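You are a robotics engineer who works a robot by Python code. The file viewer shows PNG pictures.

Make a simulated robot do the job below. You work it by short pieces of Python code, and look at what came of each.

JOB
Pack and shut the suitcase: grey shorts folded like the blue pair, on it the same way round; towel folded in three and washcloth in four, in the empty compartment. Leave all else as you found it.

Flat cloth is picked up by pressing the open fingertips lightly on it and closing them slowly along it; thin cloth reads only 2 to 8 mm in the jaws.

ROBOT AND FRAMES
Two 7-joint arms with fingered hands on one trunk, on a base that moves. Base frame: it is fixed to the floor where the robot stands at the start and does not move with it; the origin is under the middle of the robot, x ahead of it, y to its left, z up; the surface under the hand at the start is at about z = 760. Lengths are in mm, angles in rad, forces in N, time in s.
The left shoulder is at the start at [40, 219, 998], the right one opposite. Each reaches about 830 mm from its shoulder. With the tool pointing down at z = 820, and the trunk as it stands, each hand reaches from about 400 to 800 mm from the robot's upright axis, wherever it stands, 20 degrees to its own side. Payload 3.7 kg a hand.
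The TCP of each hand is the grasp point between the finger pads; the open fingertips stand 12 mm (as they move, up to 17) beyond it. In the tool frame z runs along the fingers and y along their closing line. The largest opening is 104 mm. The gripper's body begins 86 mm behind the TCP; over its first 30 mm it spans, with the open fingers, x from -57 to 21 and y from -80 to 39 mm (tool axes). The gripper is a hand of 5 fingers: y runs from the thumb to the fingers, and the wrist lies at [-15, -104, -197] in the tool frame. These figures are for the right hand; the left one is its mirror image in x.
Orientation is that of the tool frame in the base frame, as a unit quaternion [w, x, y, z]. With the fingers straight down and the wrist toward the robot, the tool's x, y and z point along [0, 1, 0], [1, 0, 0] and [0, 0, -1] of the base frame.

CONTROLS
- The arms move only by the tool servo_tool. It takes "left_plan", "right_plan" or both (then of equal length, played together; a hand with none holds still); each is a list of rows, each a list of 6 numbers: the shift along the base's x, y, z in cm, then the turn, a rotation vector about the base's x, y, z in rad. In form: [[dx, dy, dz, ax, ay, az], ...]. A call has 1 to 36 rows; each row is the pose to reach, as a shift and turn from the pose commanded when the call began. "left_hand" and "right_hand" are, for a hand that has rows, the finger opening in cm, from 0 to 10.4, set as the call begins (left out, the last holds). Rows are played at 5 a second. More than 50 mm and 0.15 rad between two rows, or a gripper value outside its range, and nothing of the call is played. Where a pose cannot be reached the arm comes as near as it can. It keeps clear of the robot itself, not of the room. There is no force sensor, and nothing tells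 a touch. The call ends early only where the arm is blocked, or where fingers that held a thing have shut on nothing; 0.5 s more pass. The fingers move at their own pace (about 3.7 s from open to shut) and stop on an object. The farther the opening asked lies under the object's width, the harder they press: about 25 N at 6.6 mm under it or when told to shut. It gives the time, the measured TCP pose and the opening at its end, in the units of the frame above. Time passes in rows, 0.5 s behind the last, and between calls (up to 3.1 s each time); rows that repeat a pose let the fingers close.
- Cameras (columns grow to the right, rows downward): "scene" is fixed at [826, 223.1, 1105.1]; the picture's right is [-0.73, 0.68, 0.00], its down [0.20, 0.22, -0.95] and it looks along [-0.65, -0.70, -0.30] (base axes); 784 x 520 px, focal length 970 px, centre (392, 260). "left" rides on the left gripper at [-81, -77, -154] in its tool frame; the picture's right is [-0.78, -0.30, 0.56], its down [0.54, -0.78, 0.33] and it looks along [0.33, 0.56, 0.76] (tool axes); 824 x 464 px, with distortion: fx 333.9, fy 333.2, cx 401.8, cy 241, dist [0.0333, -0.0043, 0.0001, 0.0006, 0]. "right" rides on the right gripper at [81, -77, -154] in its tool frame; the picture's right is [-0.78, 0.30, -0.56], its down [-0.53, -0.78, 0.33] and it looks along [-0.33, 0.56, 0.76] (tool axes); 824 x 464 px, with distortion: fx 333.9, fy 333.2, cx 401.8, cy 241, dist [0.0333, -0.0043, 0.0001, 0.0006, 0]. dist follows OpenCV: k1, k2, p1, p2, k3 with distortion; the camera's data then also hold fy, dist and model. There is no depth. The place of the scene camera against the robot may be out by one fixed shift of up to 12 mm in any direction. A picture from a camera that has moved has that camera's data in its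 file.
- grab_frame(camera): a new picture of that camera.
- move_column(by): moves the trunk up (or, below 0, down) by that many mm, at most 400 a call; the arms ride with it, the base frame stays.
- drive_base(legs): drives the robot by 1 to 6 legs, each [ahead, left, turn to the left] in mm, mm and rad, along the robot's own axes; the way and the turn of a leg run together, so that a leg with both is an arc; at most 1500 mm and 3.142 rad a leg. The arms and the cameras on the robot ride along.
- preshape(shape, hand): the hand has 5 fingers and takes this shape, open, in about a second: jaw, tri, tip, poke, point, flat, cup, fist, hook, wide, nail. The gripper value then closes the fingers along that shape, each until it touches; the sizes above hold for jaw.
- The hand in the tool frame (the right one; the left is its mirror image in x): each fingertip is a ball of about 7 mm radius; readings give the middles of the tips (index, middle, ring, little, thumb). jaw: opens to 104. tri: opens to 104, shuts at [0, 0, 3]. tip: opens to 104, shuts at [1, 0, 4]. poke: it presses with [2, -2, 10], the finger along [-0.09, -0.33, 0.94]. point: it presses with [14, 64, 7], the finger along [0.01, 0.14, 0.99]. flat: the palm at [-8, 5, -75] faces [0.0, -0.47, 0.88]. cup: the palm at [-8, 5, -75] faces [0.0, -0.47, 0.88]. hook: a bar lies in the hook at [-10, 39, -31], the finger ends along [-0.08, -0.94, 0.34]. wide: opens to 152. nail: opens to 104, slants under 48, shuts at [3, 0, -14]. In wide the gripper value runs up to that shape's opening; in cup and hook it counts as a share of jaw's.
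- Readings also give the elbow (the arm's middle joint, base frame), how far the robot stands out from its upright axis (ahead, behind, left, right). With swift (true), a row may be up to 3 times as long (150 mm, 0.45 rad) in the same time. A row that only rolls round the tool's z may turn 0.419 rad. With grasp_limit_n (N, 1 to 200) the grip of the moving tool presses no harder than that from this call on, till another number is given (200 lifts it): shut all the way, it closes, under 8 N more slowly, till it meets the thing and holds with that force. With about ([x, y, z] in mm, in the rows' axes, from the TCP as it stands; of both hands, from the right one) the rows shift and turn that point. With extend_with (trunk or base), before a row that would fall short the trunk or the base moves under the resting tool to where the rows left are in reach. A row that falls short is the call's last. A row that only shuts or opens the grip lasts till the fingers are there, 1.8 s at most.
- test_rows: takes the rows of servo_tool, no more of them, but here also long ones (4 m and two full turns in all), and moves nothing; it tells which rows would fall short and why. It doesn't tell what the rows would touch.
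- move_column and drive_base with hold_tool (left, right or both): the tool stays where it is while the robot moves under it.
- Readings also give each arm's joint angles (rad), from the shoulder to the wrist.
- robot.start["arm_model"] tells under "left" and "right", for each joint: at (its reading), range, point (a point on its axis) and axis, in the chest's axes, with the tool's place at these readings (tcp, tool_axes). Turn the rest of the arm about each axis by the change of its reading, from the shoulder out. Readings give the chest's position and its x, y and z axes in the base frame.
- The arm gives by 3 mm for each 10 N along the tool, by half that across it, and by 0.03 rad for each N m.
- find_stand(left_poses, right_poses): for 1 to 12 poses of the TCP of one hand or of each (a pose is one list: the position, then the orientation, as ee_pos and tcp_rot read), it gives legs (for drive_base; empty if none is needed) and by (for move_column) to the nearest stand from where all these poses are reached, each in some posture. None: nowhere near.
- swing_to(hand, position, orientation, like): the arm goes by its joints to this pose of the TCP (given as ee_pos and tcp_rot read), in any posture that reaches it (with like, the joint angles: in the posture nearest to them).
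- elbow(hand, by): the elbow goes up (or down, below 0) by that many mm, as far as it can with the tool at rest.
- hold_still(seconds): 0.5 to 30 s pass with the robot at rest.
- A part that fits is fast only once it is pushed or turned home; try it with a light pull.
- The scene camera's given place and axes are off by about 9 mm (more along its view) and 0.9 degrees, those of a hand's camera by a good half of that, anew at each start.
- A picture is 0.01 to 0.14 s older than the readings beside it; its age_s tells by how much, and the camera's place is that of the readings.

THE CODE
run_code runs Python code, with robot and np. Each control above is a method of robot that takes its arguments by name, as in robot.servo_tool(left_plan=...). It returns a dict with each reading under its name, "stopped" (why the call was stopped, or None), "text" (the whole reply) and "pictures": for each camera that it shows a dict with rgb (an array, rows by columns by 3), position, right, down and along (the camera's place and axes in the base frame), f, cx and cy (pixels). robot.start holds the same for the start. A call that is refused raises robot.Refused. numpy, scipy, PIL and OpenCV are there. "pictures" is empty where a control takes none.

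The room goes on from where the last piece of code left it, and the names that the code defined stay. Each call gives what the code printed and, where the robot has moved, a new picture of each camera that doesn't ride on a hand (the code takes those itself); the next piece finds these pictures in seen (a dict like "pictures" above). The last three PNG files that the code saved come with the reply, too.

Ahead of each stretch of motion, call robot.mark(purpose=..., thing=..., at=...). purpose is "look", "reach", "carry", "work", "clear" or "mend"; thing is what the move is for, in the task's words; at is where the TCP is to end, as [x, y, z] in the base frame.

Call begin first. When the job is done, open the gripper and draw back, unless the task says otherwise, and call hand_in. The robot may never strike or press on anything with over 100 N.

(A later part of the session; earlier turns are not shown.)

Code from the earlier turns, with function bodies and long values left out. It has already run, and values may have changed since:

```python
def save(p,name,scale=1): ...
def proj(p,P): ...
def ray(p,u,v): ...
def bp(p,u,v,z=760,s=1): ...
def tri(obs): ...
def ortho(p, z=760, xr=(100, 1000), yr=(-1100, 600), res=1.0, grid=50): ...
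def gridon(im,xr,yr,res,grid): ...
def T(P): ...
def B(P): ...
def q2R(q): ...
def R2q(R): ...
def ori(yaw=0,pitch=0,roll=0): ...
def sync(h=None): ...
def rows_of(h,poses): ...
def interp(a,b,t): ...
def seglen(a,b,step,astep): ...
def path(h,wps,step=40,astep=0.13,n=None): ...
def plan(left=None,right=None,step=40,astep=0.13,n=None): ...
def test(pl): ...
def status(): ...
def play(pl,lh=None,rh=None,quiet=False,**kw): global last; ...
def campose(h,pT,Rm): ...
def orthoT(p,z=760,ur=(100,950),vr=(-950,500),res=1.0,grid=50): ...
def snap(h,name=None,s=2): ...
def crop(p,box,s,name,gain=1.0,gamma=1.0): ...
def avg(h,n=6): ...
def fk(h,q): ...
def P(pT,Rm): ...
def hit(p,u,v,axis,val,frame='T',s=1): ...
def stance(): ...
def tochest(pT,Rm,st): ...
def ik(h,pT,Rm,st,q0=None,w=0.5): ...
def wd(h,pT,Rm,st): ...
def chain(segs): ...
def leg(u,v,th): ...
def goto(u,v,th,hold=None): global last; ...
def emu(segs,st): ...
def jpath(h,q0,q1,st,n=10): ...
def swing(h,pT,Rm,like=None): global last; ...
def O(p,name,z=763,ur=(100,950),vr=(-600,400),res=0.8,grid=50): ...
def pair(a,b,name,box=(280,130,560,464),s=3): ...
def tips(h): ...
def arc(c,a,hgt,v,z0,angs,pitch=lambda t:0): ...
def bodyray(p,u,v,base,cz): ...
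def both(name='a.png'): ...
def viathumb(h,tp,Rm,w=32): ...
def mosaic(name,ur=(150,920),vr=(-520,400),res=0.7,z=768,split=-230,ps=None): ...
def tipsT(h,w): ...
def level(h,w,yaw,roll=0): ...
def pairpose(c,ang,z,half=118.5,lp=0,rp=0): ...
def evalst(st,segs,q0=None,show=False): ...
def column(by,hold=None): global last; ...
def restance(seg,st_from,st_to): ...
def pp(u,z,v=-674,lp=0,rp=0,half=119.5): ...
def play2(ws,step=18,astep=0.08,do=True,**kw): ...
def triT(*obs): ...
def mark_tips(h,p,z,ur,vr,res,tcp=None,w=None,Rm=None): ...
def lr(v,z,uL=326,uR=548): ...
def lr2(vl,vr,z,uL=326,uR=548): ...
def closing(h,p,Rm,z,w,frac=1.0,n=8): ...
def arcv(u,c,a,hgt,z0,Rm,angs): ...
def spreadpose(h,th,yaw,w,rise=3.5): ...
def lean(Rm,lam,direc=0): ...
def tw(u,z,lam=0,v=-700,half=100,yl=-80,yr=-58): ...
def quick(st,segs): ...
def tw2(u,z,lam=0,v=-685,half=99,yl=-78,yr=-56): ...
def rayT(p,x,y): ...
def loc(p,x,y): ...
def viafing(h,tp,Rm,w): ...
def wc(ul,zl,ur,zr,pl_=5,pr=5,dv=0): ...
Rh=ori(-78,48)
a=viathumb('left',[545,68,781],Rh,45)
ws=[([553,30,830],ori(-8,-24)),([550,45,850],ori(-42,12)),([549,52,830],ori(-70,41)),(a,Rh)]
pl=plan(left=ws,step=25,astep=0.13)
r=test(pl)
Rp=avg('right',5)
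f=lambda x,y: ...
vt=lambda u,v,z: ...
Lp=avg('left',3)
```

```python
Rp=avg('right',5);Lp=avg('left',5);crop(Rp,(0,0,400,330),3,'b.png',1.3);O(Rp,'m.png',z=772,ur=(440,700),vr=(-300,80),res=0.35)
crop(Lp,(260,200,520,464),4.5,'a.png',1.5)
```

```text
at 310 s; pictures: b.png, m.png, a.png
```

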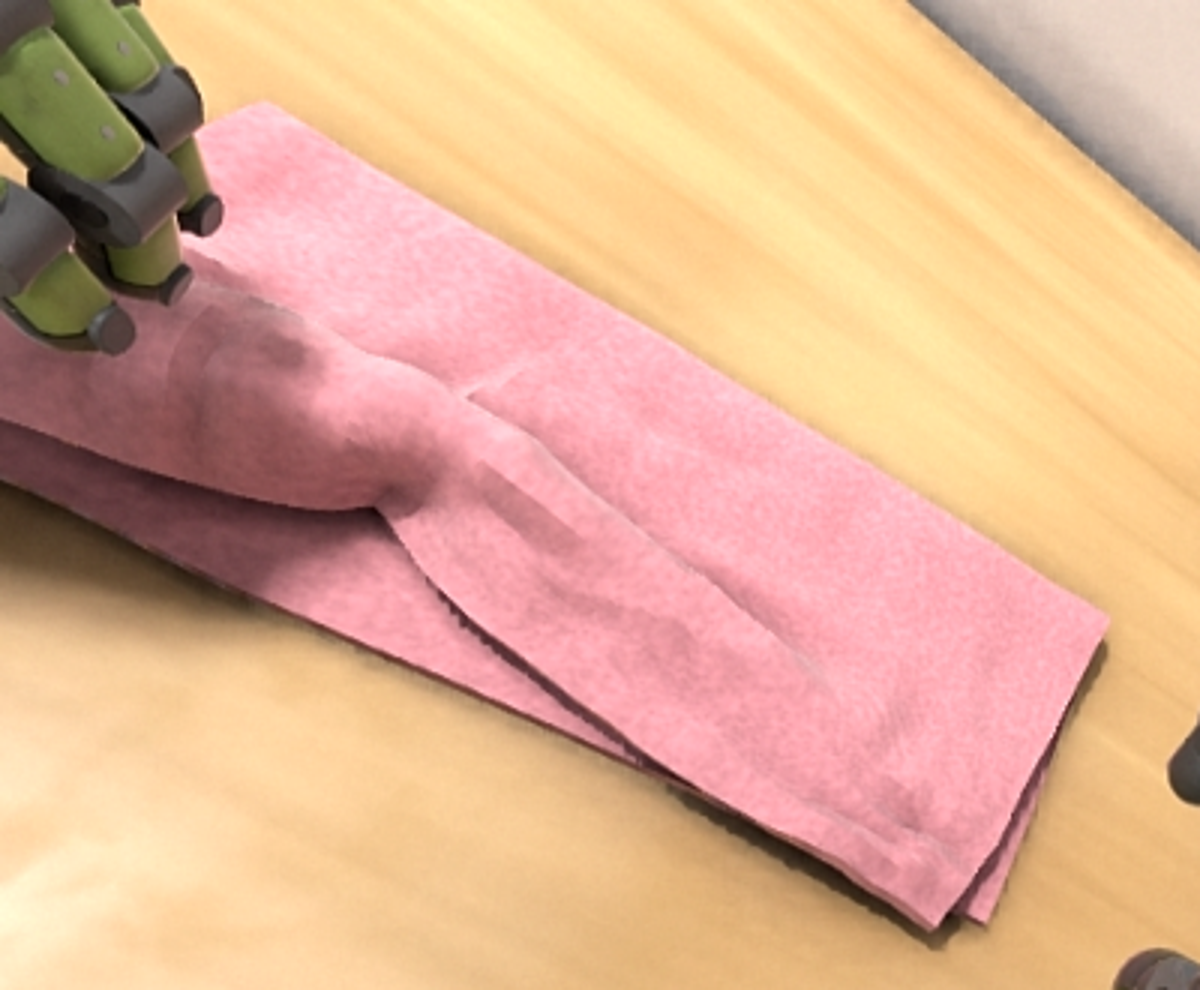

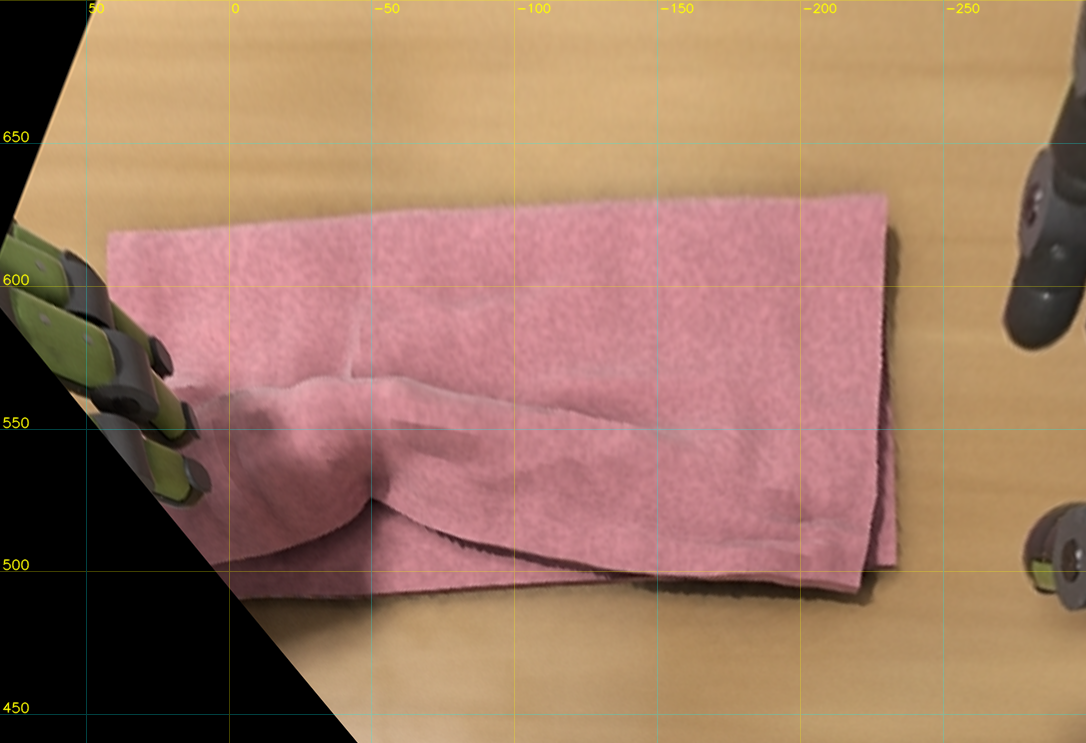

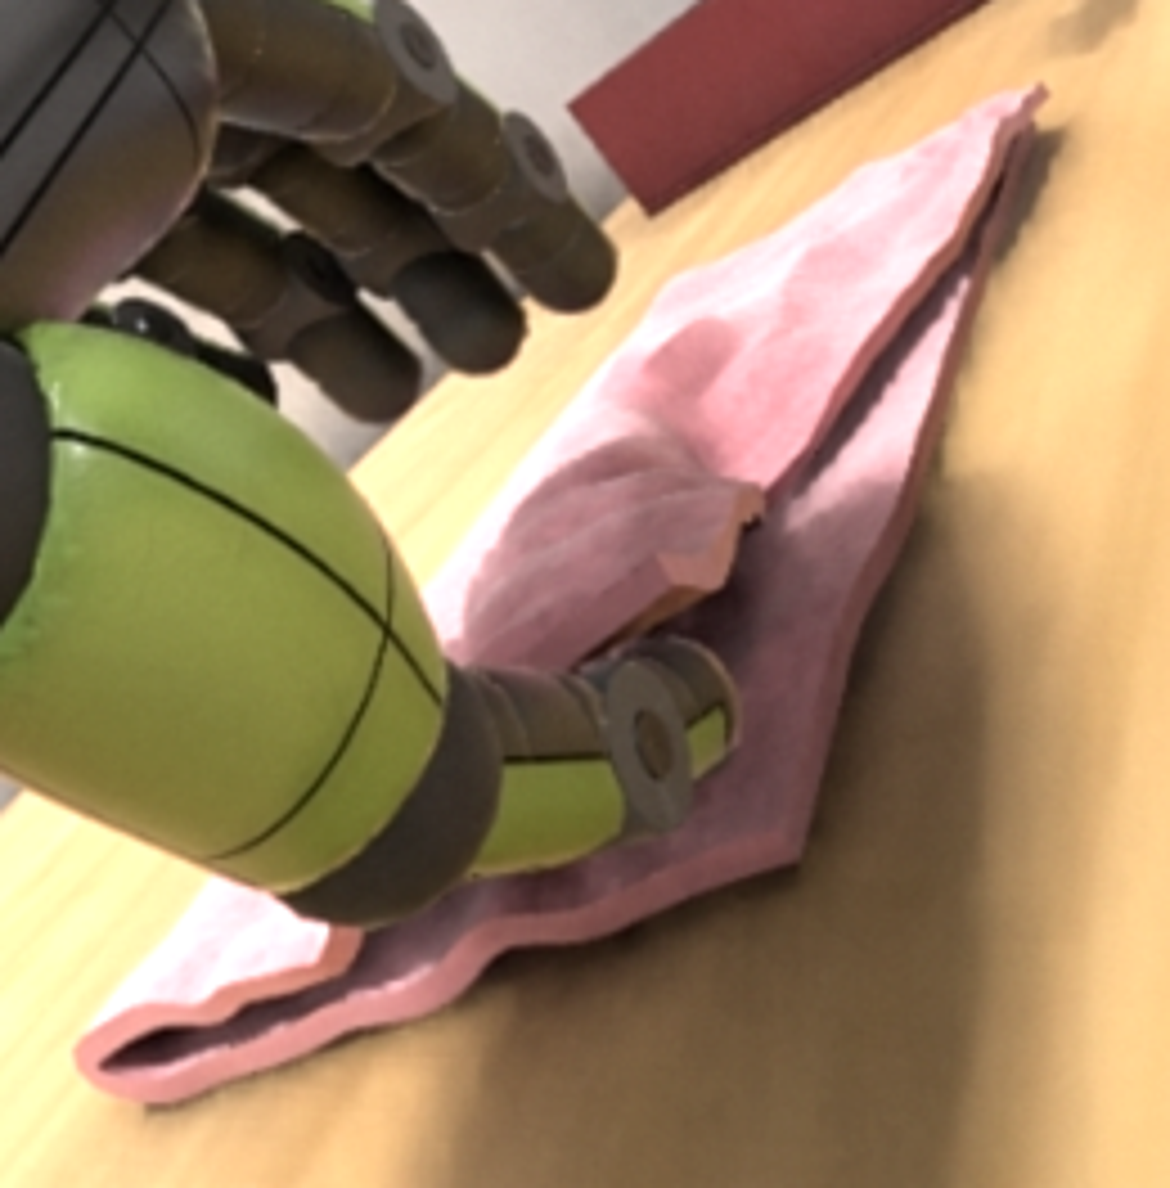

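```python
def vtw(u,v,z,w): return (B(viathumb('left',[u,v,z],Rh,w)),Rh)
rows=[vtw(498,22,777,45-5.6),vtw(502,20,777.5,45-11.2)]+[vtw(503,20,778,max(4,45-5.6*(i+3))) for i in range(8)]
rows+=[vtw(502,22,790,4),vtw(502,25,803,4),vtw(503,27,814,4),vtw(505,28,822,4)]
pl={'left':rows};r=test(pl)
if 'every row is in reach' in r['text']: play(pl,lh=0)
Rp=avg('right',3);Lp=avg('left',3);crop(Rp,(0,0,400,330),3,'b.png',1.3);crop(Lp,(260,150,720,464),2.5,'a.png',1.3)
```

```text
every row is in reach
left fingertips at the last pose, as now bent (base frame): [[485.0, -140.0, 851.0], [502.0, -141.0, 851.0], [519.0, -140.0, 853.0], [535.0, -133.0, 863.0], [494.0, -99.0, 806.0]]
left T [505.4  24.4 830.8] err [-0.5  0.4 -0.3] ang 0.004 w 0.0 q [0.7, 0.78, -0.7, 1.29, 2.45, -1.1, -1.53] elb [185.8 297.4 900.9]
right T [ 469.8 -240.2  895.3] err [-0.2 -0.2  0.3] ang 0.004 w 30.2 q [1.36, 0.68, -1.28, 2.09, 0.79, -1.57, 1.31] elb [ 270.2 -539.3 1022. ]
t 313.4 stopped None base [-57.3, -123.0, -0.287] chest [-55.6, -122.9, 1069.6]
at 313 s; pictures: scene, b.png, a.png
```

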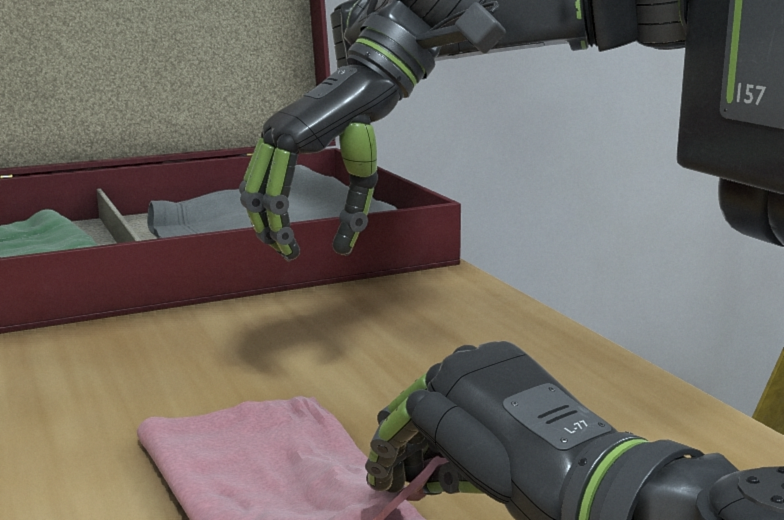

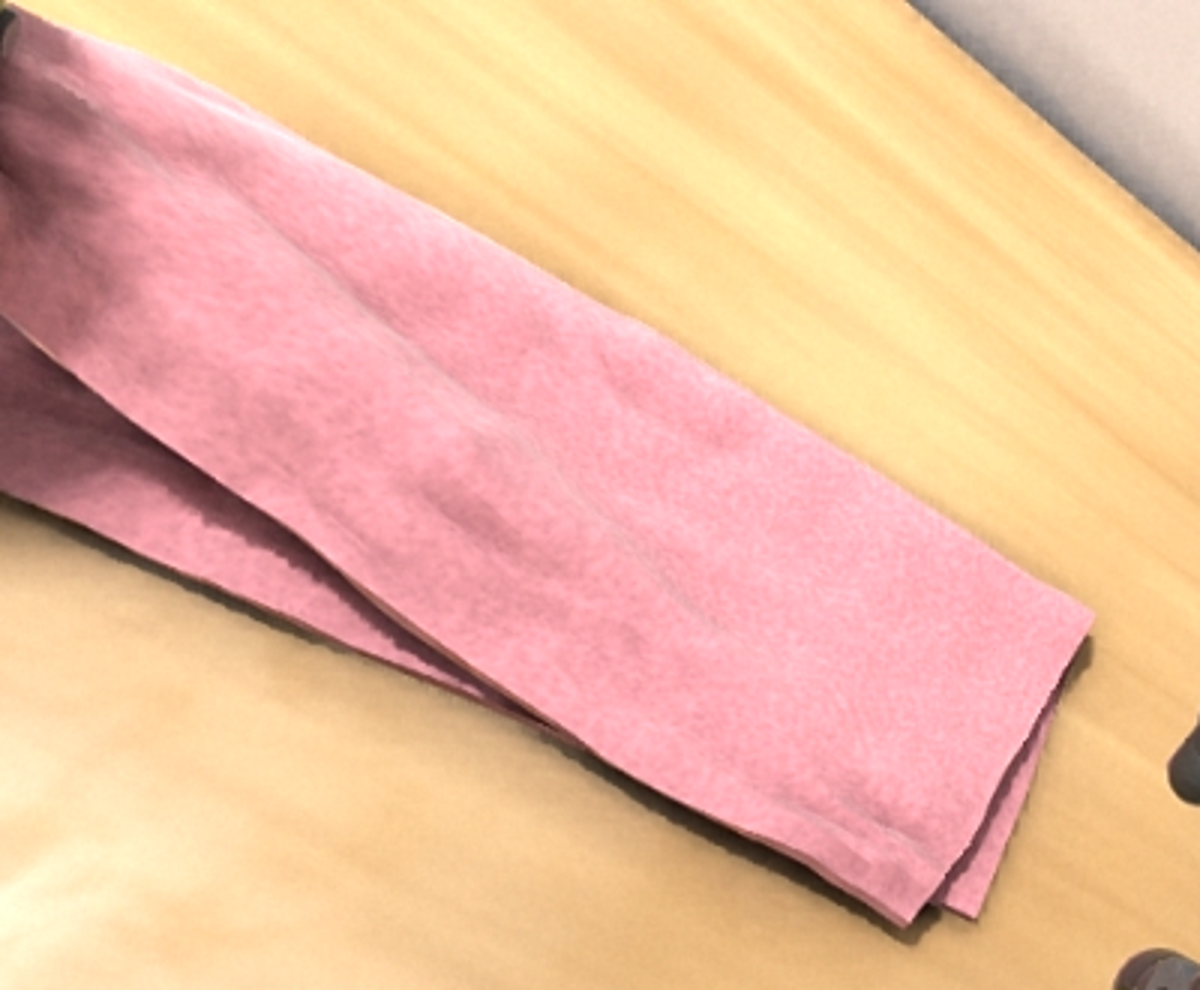

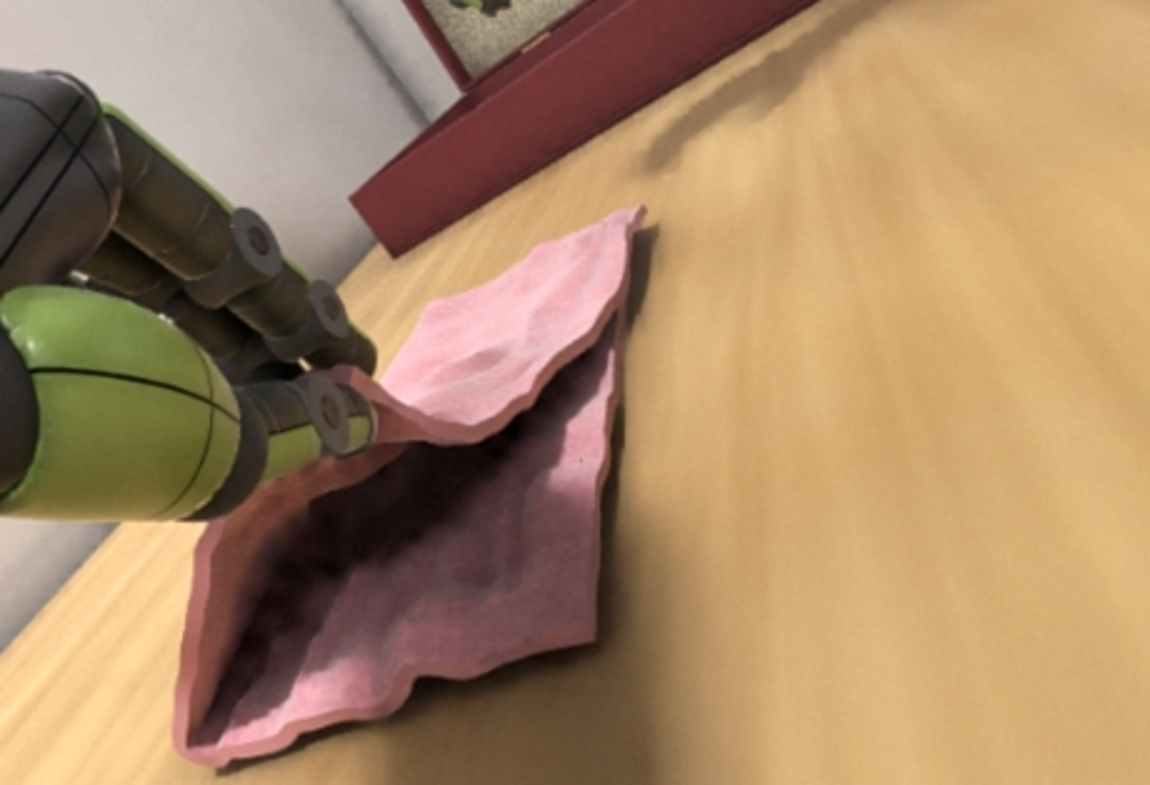

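```python
f=lambda x,y:(260+x/2.5,150+y/2.5)
print('bottom corner',hit(Lp,*f(596,638),2,761),'fold',hit(Lp,*f(205,765),2,761))
print([hit(Lp,*f(345,368),0,u).round() for u in(485,490,495)],tips('left').round())
O(Rp,'m.png',z=772,ur=(440,700),vr=(-300,80),res=0.35)
```

```text
bottom corner [487.6  33.8 761. ] fold [609.6  44.8 761. ]
[array([485.,  50., 843.]), array([490.,  43., 841.]), array([495.,  37., 839.])] [[501.  16. 831.]
 [517.  23. 829.]
 [533.  29. 830.]
 [546.  40. 841.]
 [505.  26. 823.]]
at 313 s; pictures: m.png
```

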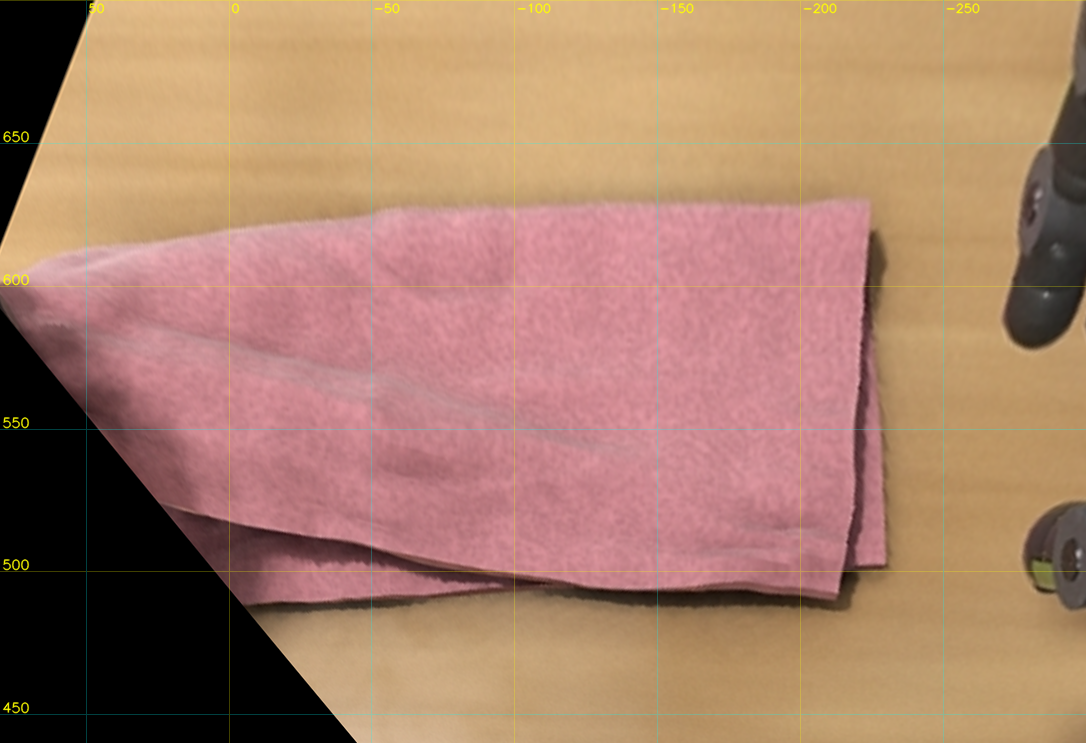

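```python
rows=[vtw(506,25,810,4),vtw(506,22,798,4),vtw(505,19,787,4),vtw(505,17,778,4)]
play({'left':rows},quiet=True)
robot.mark(purpose='clear',thing='washcloth',at=B([520,30,860]).tolist())
rows=[vtw(505,17,777.5,min(44,4+5.6*(i+1))) for i in range(4)]+[vtw(503,24,777,32),vtw(500,36,777,38),vtw(497,50,777,43),vtw(495,62,779,44),vtw(498,68,795,44)]
play({'left':rows},lh=44,quiet=True)
Rq=lean(ori(-84,2),7)
robot.mark(purpose='reach',thing='washcloth',at=B([563,-183,772]).tolist())
pl=plan(left=[([520,20,860],ori(-80,36)),([550,-90,875],lean(ori(-84,12),5))],step=30);r=test(pl)
if 'every row is in reach' in r['text']: play(pl)
Lp=avg('left',3);Rp=avg('right',3);both('a.png')
O(Rp,'m.png',z=772,ur=(440,700),vr=(-300,80),res=0.35);O(Lp,'b.png',z=767,ur=(440,700),vr=(-300,80),res=0.35)
```

```text
every row is in reach
left fingertips at the last pose, as now bent (base frame): [[492.0, -267.0, 877.0], [509.0, -270.0, 878.0], [525.0, -272.0, 883.0], [538.0, -273.0, 898.0], [509.0, -211.0, 866.0]]
left T [550.6 -90.8 875.9] err [ 0.6 -0.8  0.9] ang 0.009 w 43.8 q [1.29, 0.51, -1.14, 1.28, 1.81, -1.11, -0.89] elb [298.3 221.3 998.1]
right T [ 469.3 -240.6  895.5] err [-0.7 -0.6  0.5] ang 0.004 w 30.2 q [1.36, 0.68, -1.28, 2.09, 0.79, -1.57, 1.31] elb [ 270.  -539.3 1023.1]
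t 319.2 stopped None base [-57.3, -123.0, -0.287] chest [-55.3, -123.4, 1069.9]
at 319 s; pictures: scene, a.png, m.png, b.png
```

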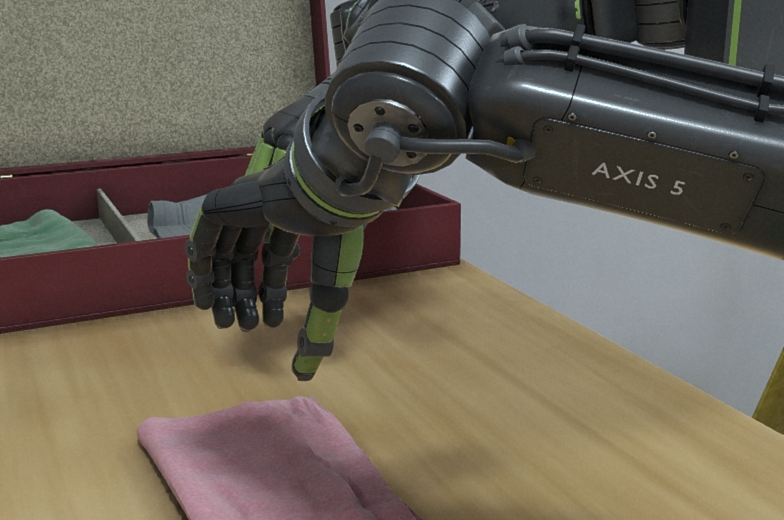

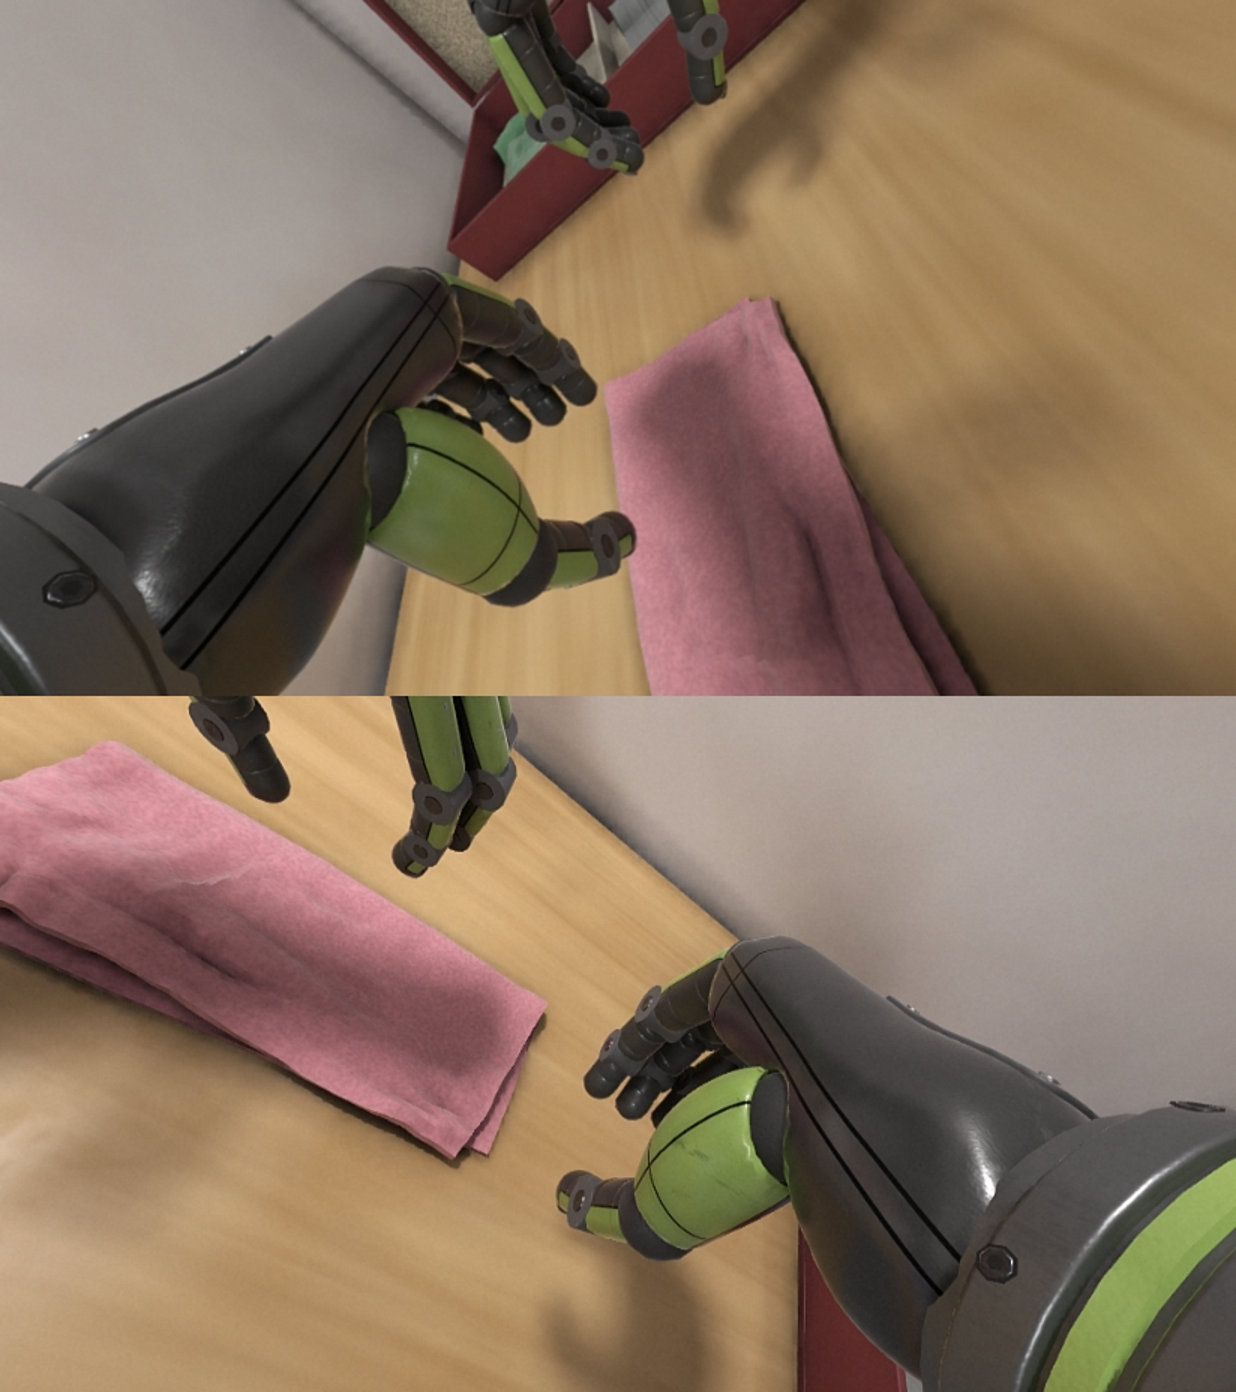

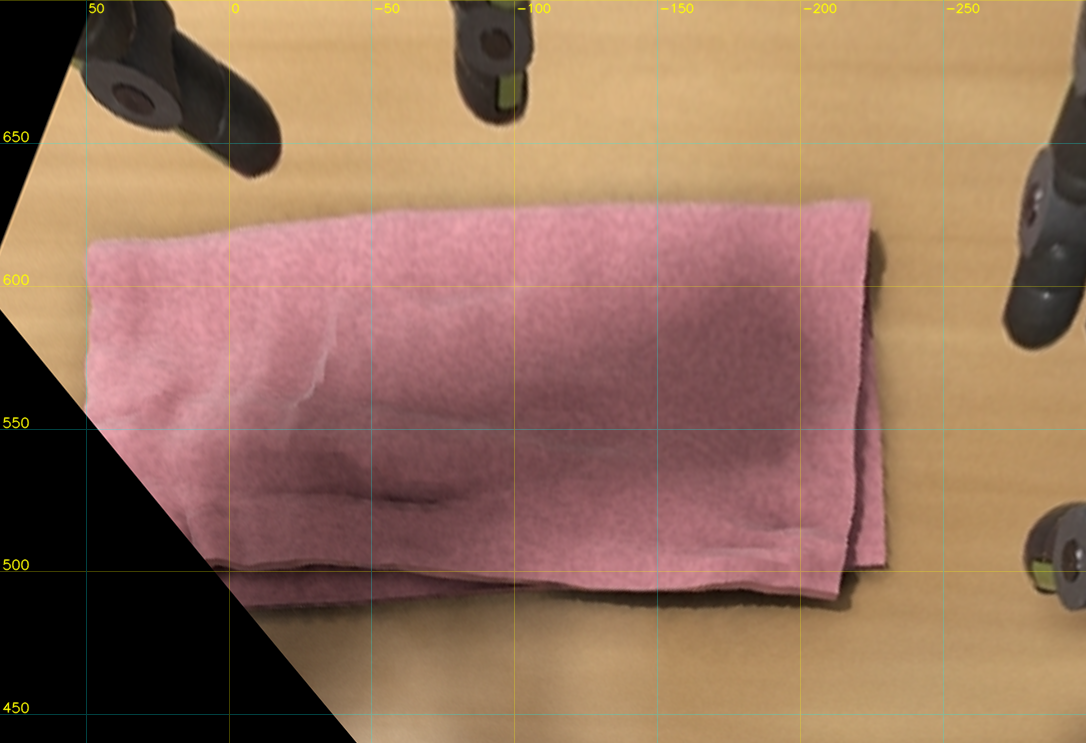

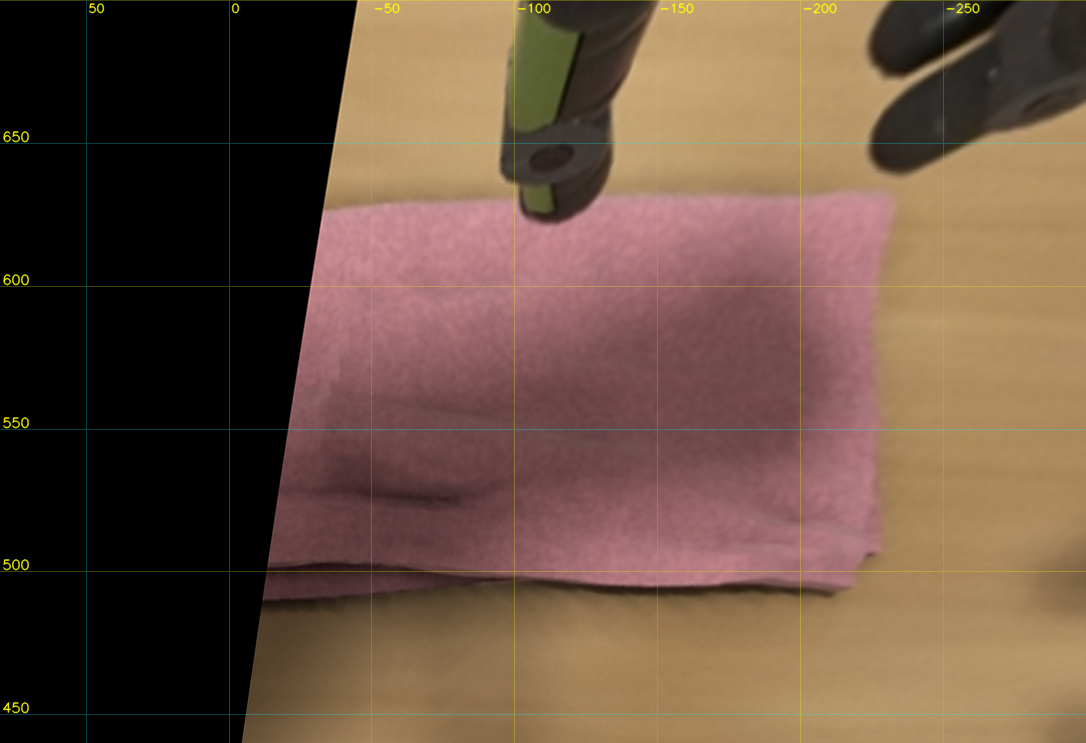

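```python
Rq=lean(level('left',44,-85)[0],5)
evalst(stance(),[dict(left=([558,-183,771],Rq))],show=True)
pl=plan(left=[([557,-170,825],Rq),([558,-183,785],Rq)],step=26)
pl['left']+=[(B([558,-183,776]),Rq),(B([558,-183,771]),Rq)]
r=test(pl)
if 'every row is in reach' in r['text']: play(pl)
print(tips('left').round())
Lp=avg('left',3);Rp=avg('right',3);both('a.png')
```

```text
left [1.26, 0.16, -1.32, 0.95, 1.64, -1.02, -0.88] e 0.0 elb [322.6 115.1 977.9] wd 560
every row is in reach
left fingertips at the last pose, as now bent (base frame): [[474.0, -359.0, 767.0], [491.0, -362.0, 769.0], [507.0, -365.0, 773.0], [519.0, -369.0, 788.0], [491.0, -302.0, 767.0]]
left T [ 558.4 -185.1  773.2] err [ 0.4 -2.1  2.2] ang 0.005 w 44.1 q [1.26, 0.17, -1.31, 0.98, 1.63, -1.02, -0.86] elb [323.4 116.4 979.1]
right T [ 469.3 -241.3  895.4] err [-0.7 -1.3  0.4] ang 0.006 w 30.2 q [1.36, 0.68, -1.28, 2.09, 0.79, -1.57, 1.31] elb [ 270.5 -540.3 1022.1]
t 321.1 stopped None base [-57.3, -123.0, -0.287] chest [-55.6, -124.2, 1069.2]
[[ 554. -215.  770.]
 [ 573. -214.  771.]
 [ 589. -211.  775.]
 [ 601. -212.  790.]
 [ 556. -154.  770.]]
at 321 s; pictures: scene, a.png
```

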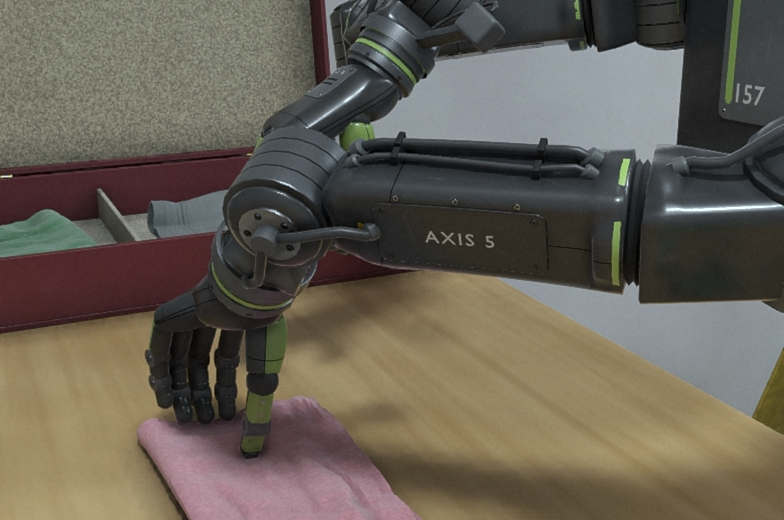

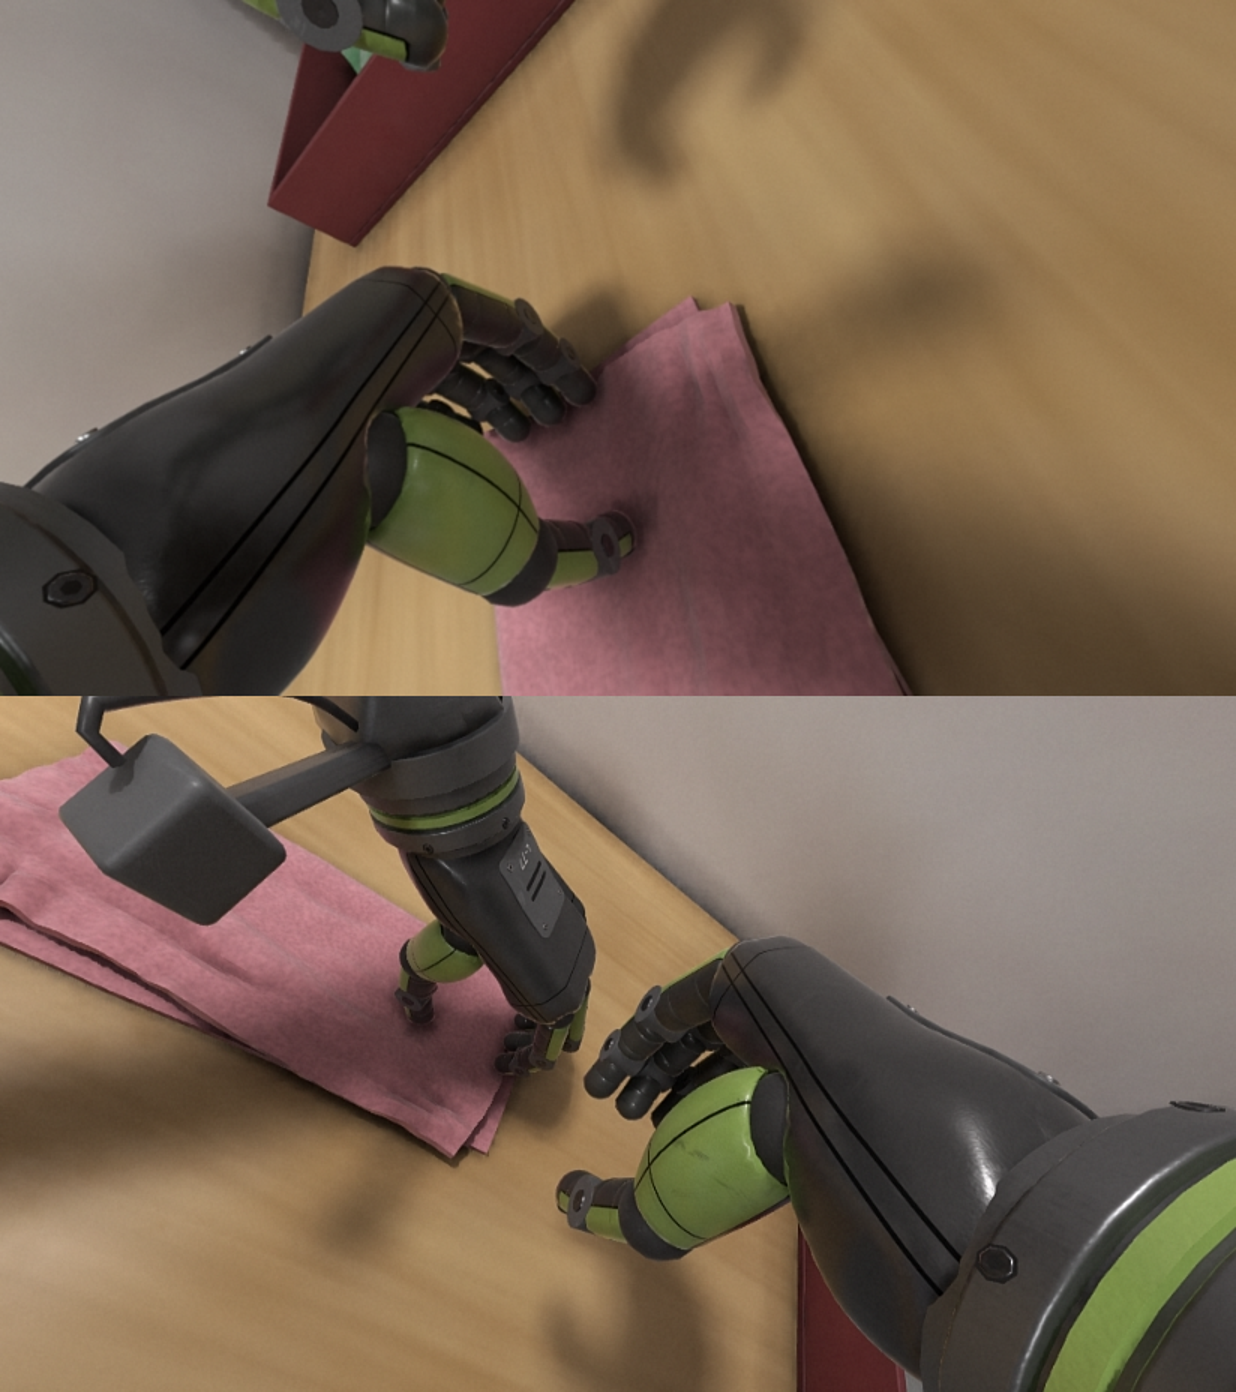

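```python
robot.mark(purpose='work',thing='washcloth',at=B([552,-20,795]).tolist())
rows=closing('left',[558,-184],Rq,769.5,44,frac=-1,n=10)
p=T(rows[-1][0]);print(p)
rows+=[(B([556,-162,778]),Rq),(B([556,-159,792]),lean(ori(-85,6),5)),(B([556,-153,808]),lean(ori(-85,12),5)),(B([555,-143,823]),lean(ori(-85,18),5))]
play({'left':rows},lh=0)
Lp=avg('left',3);Rp=avg('right',3);both('a.png')
```

```text
[ 556.1 -162.1  769.5]
left T [ 555.  -143.6  823.7] err [-0.  -0.6  0.7] ang 0.003 w 0.0 q [1.17, 0.39, -1.13, 1.17, 1.84, -0.99, -1.04] elb [301.2 185.9 960.1]
right T [ 469.5 -240.7  895.4] err [-0.5 -0.7  0.4] ang 0.004 w 30.2 q [1.36, 0.68, -1.28, 2.09, 0.8, -1.57, 1.31] elb [ 270.5 -540.3 1022.1]
t 324.3 stopped None base [-57.3, -123.0, -0.287] chest [-55.2, -123.3, 1068.3]
at 325 s; pictures: scene, a.png
```

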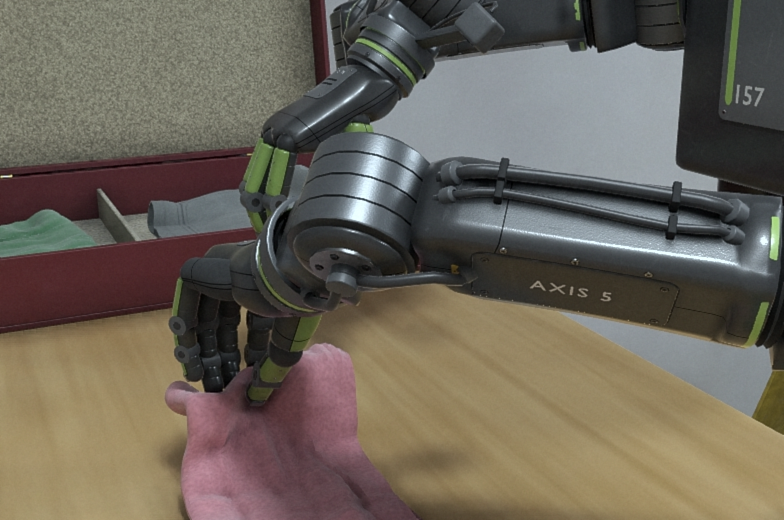

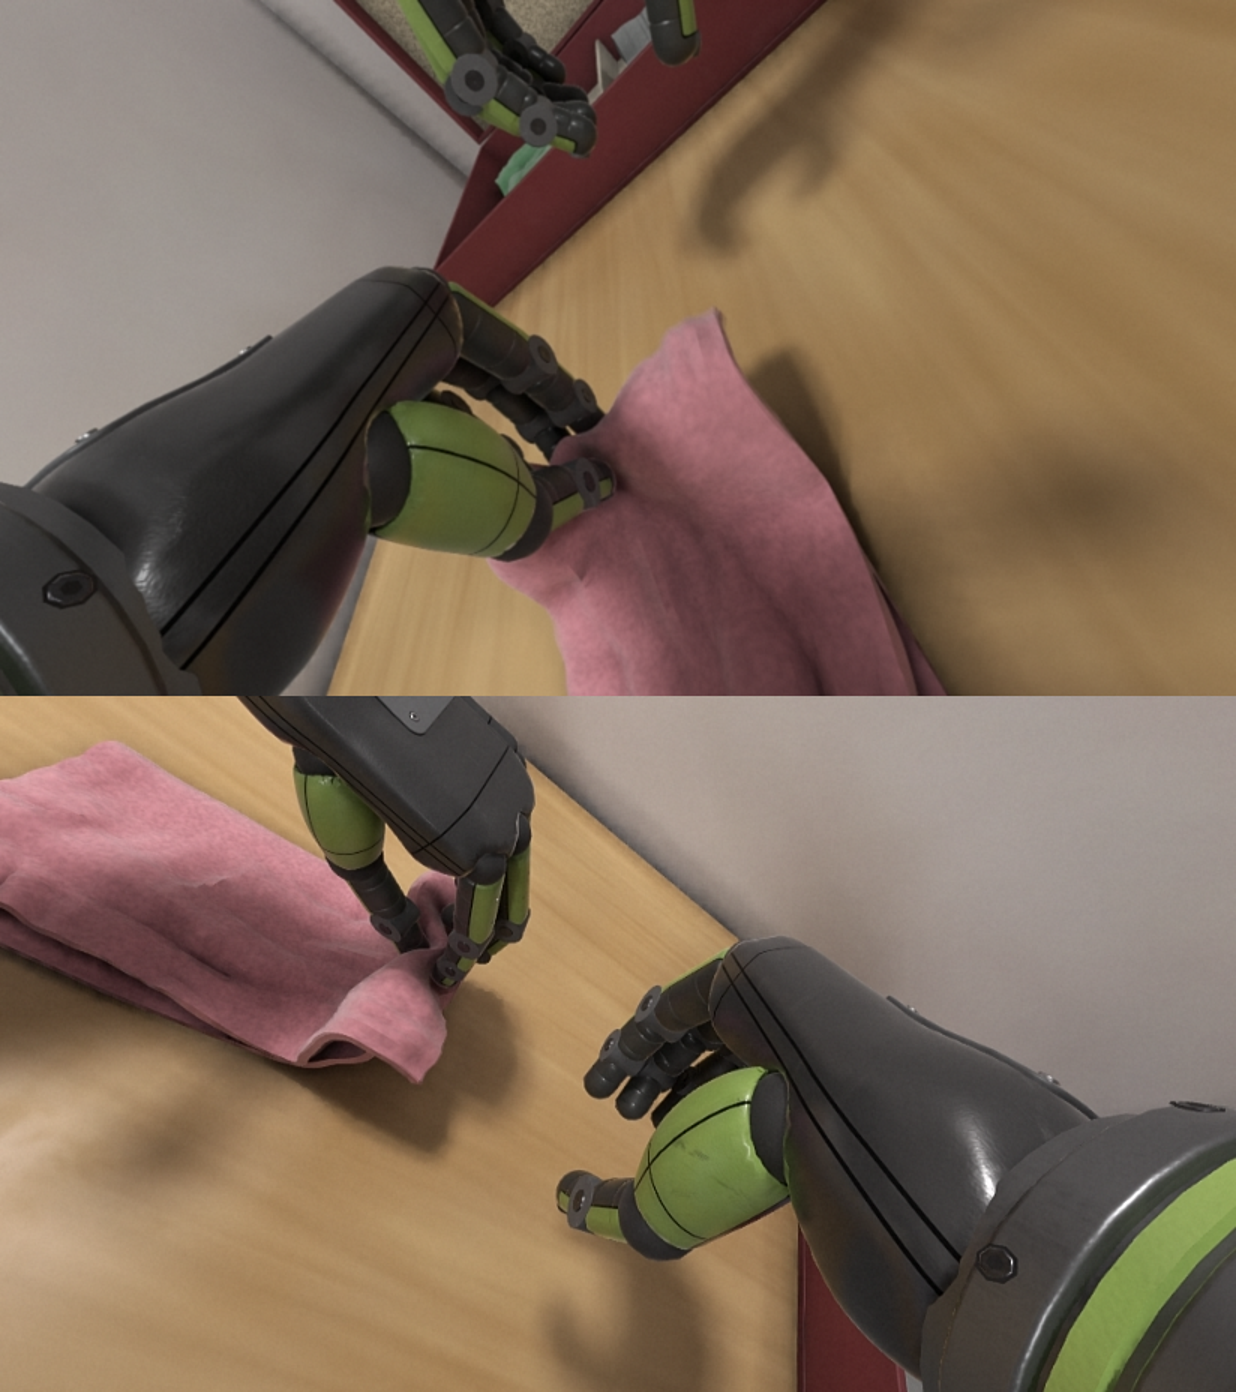

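```python
def fw(u,v,z,p,yaw=-85): 
    Rm=ori(yaw,p);return (viathumb('left',[u,v,z],Rm,4),Rm)
ws=[fw(553,-108,838,27),fw(551,-78,843,36),fw(549,-50,830,44),fw(548,-33,810,49)]
evalst(stance(),[dict(left=w) for w in ws],show=True)
pl=plan(left=ws,step=14,astep=0.08);r=test(pl)
if 'every row is in reach' in r['text']: play(pl)
Lp=avg('left',3);Rp=avg('right',3);both('a.png')
```

```text
left [1.12, 0.42, -1.0, 1.1, 2.01, -1.09, -1.16] e 0.0 elb [291.7 200.2 949.2] wd 542
left [1.03, 0.48, -0.88, 1.08, 2.14, -1.14, -1.3] e 0.0 elb [274.  217.9 929.9] wd 544
left [0.94, 0.49, -0.78, 1.0, 2.26, -1.22, -1.47] e 0.0 elb [259.6 222.6 910.1] wd 555
left [0.89, 0.47, -0.72, 0.88, 2.33, -1.31, -1.6] e 0.0 elb [254.5 217.  898.2] wd 569
every row is in reach
left fingertips at the last pose, as now bent (base frame): [[508.0, -196.0, 823.0], [526.0, -199.0, 822.0], [544.0, -195.0, 819.0], [560.0, -189.0, 829.0], [517.0, -184.0, 810.0]]
left T [548.2 -38.4 819.4] err [-0.1 -1.4  0.3] ang 0.003 w 0.0 q [0.88, 0.48, -0.72, 0.92, 2.33, -1.29, -1.6] elb [252.1 219.5 898. ]
right T [ 469.6 -240.7  895.3] err [-0.4 -0.7  0.3] ang 0.004 w 30.2 q [1.36, 0.68, -1.28, 2.09, 0.8, -1.57, 1.31] elb [ 270.4 -539.4 1022.1]
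t 327.3 stopped None base [-57.3, -123.0, -0.287] chest [-55.3, -123.3, 1068.8]
at 327 s; pictures: scene, a.png
```

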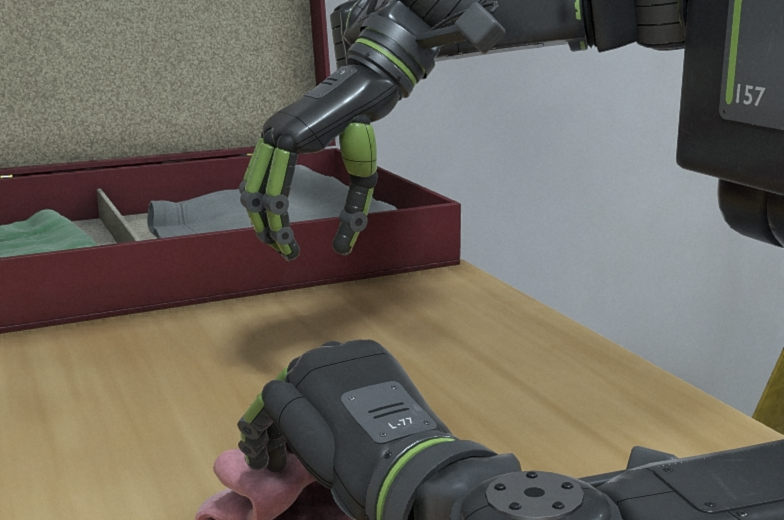

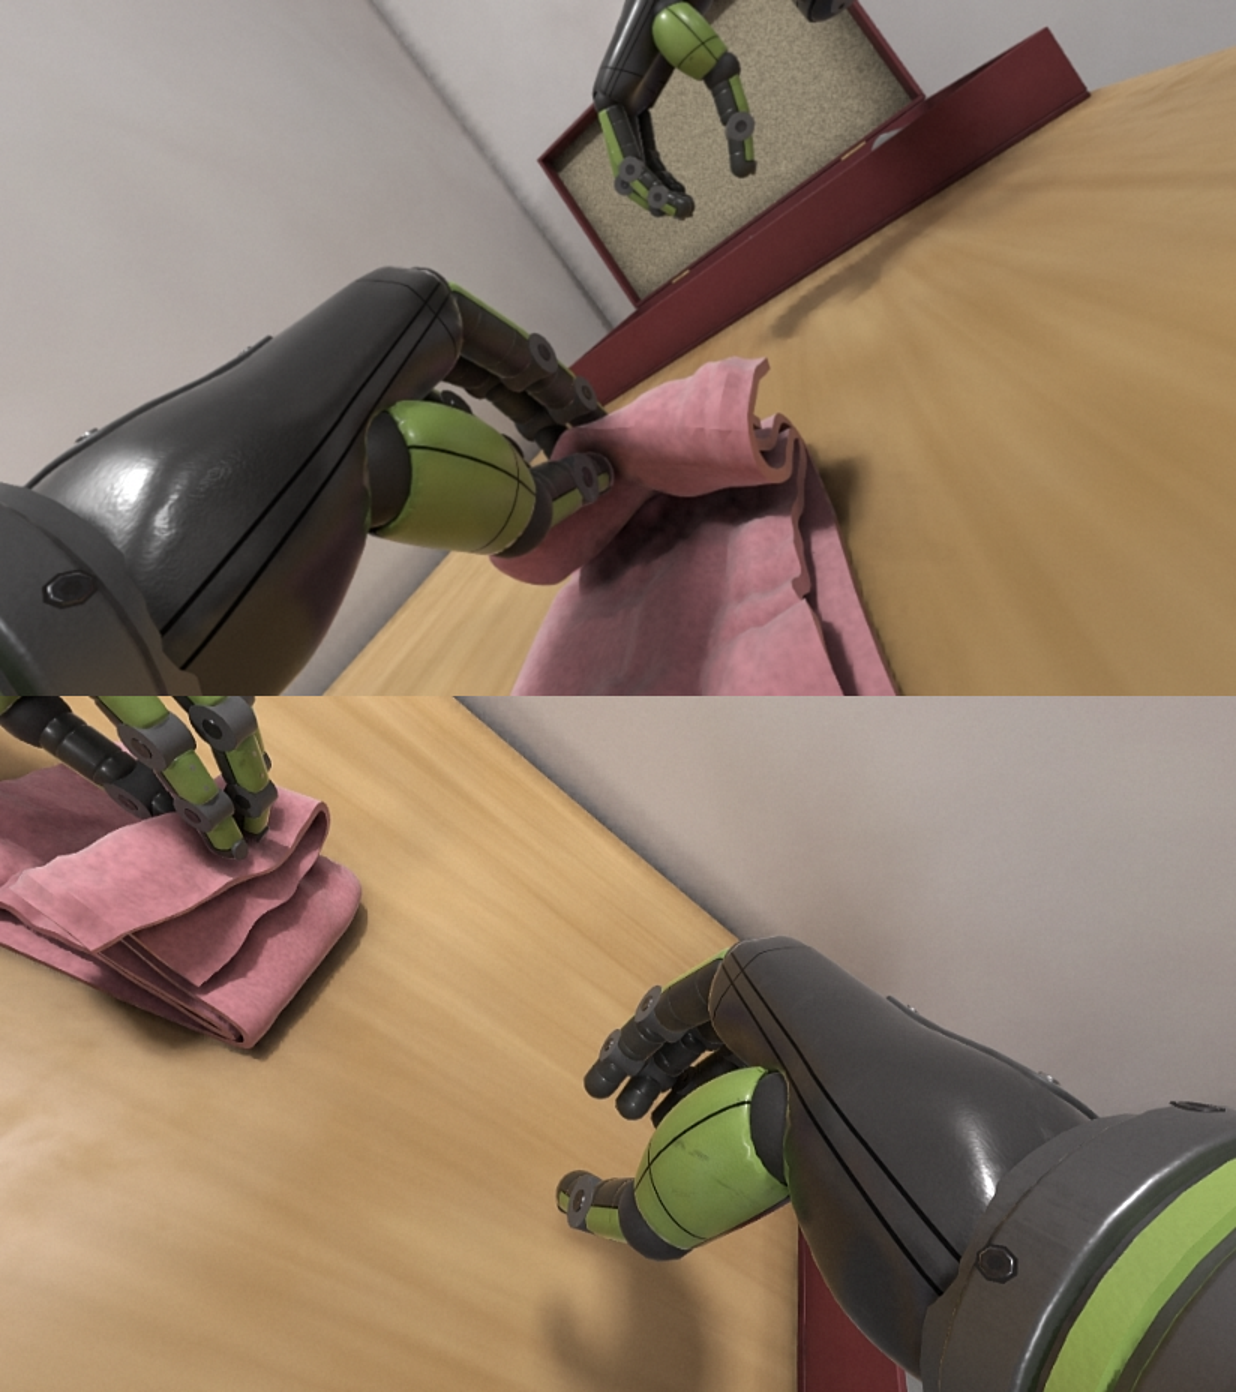

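```python
Rp=avg('right',6);Lp=avg('left',6);crop(Rp,(0,0,280,260),4.5,'b.png',1.2);O(Rp,'m.png',z=775,ur=(440,700),vr=(-180,100),res=0.3);crop(Lp,(300,200,640,464),4,'a.png',1.4)
```

```text
at 327 s; pictures: b.png, m.png, a.png
```

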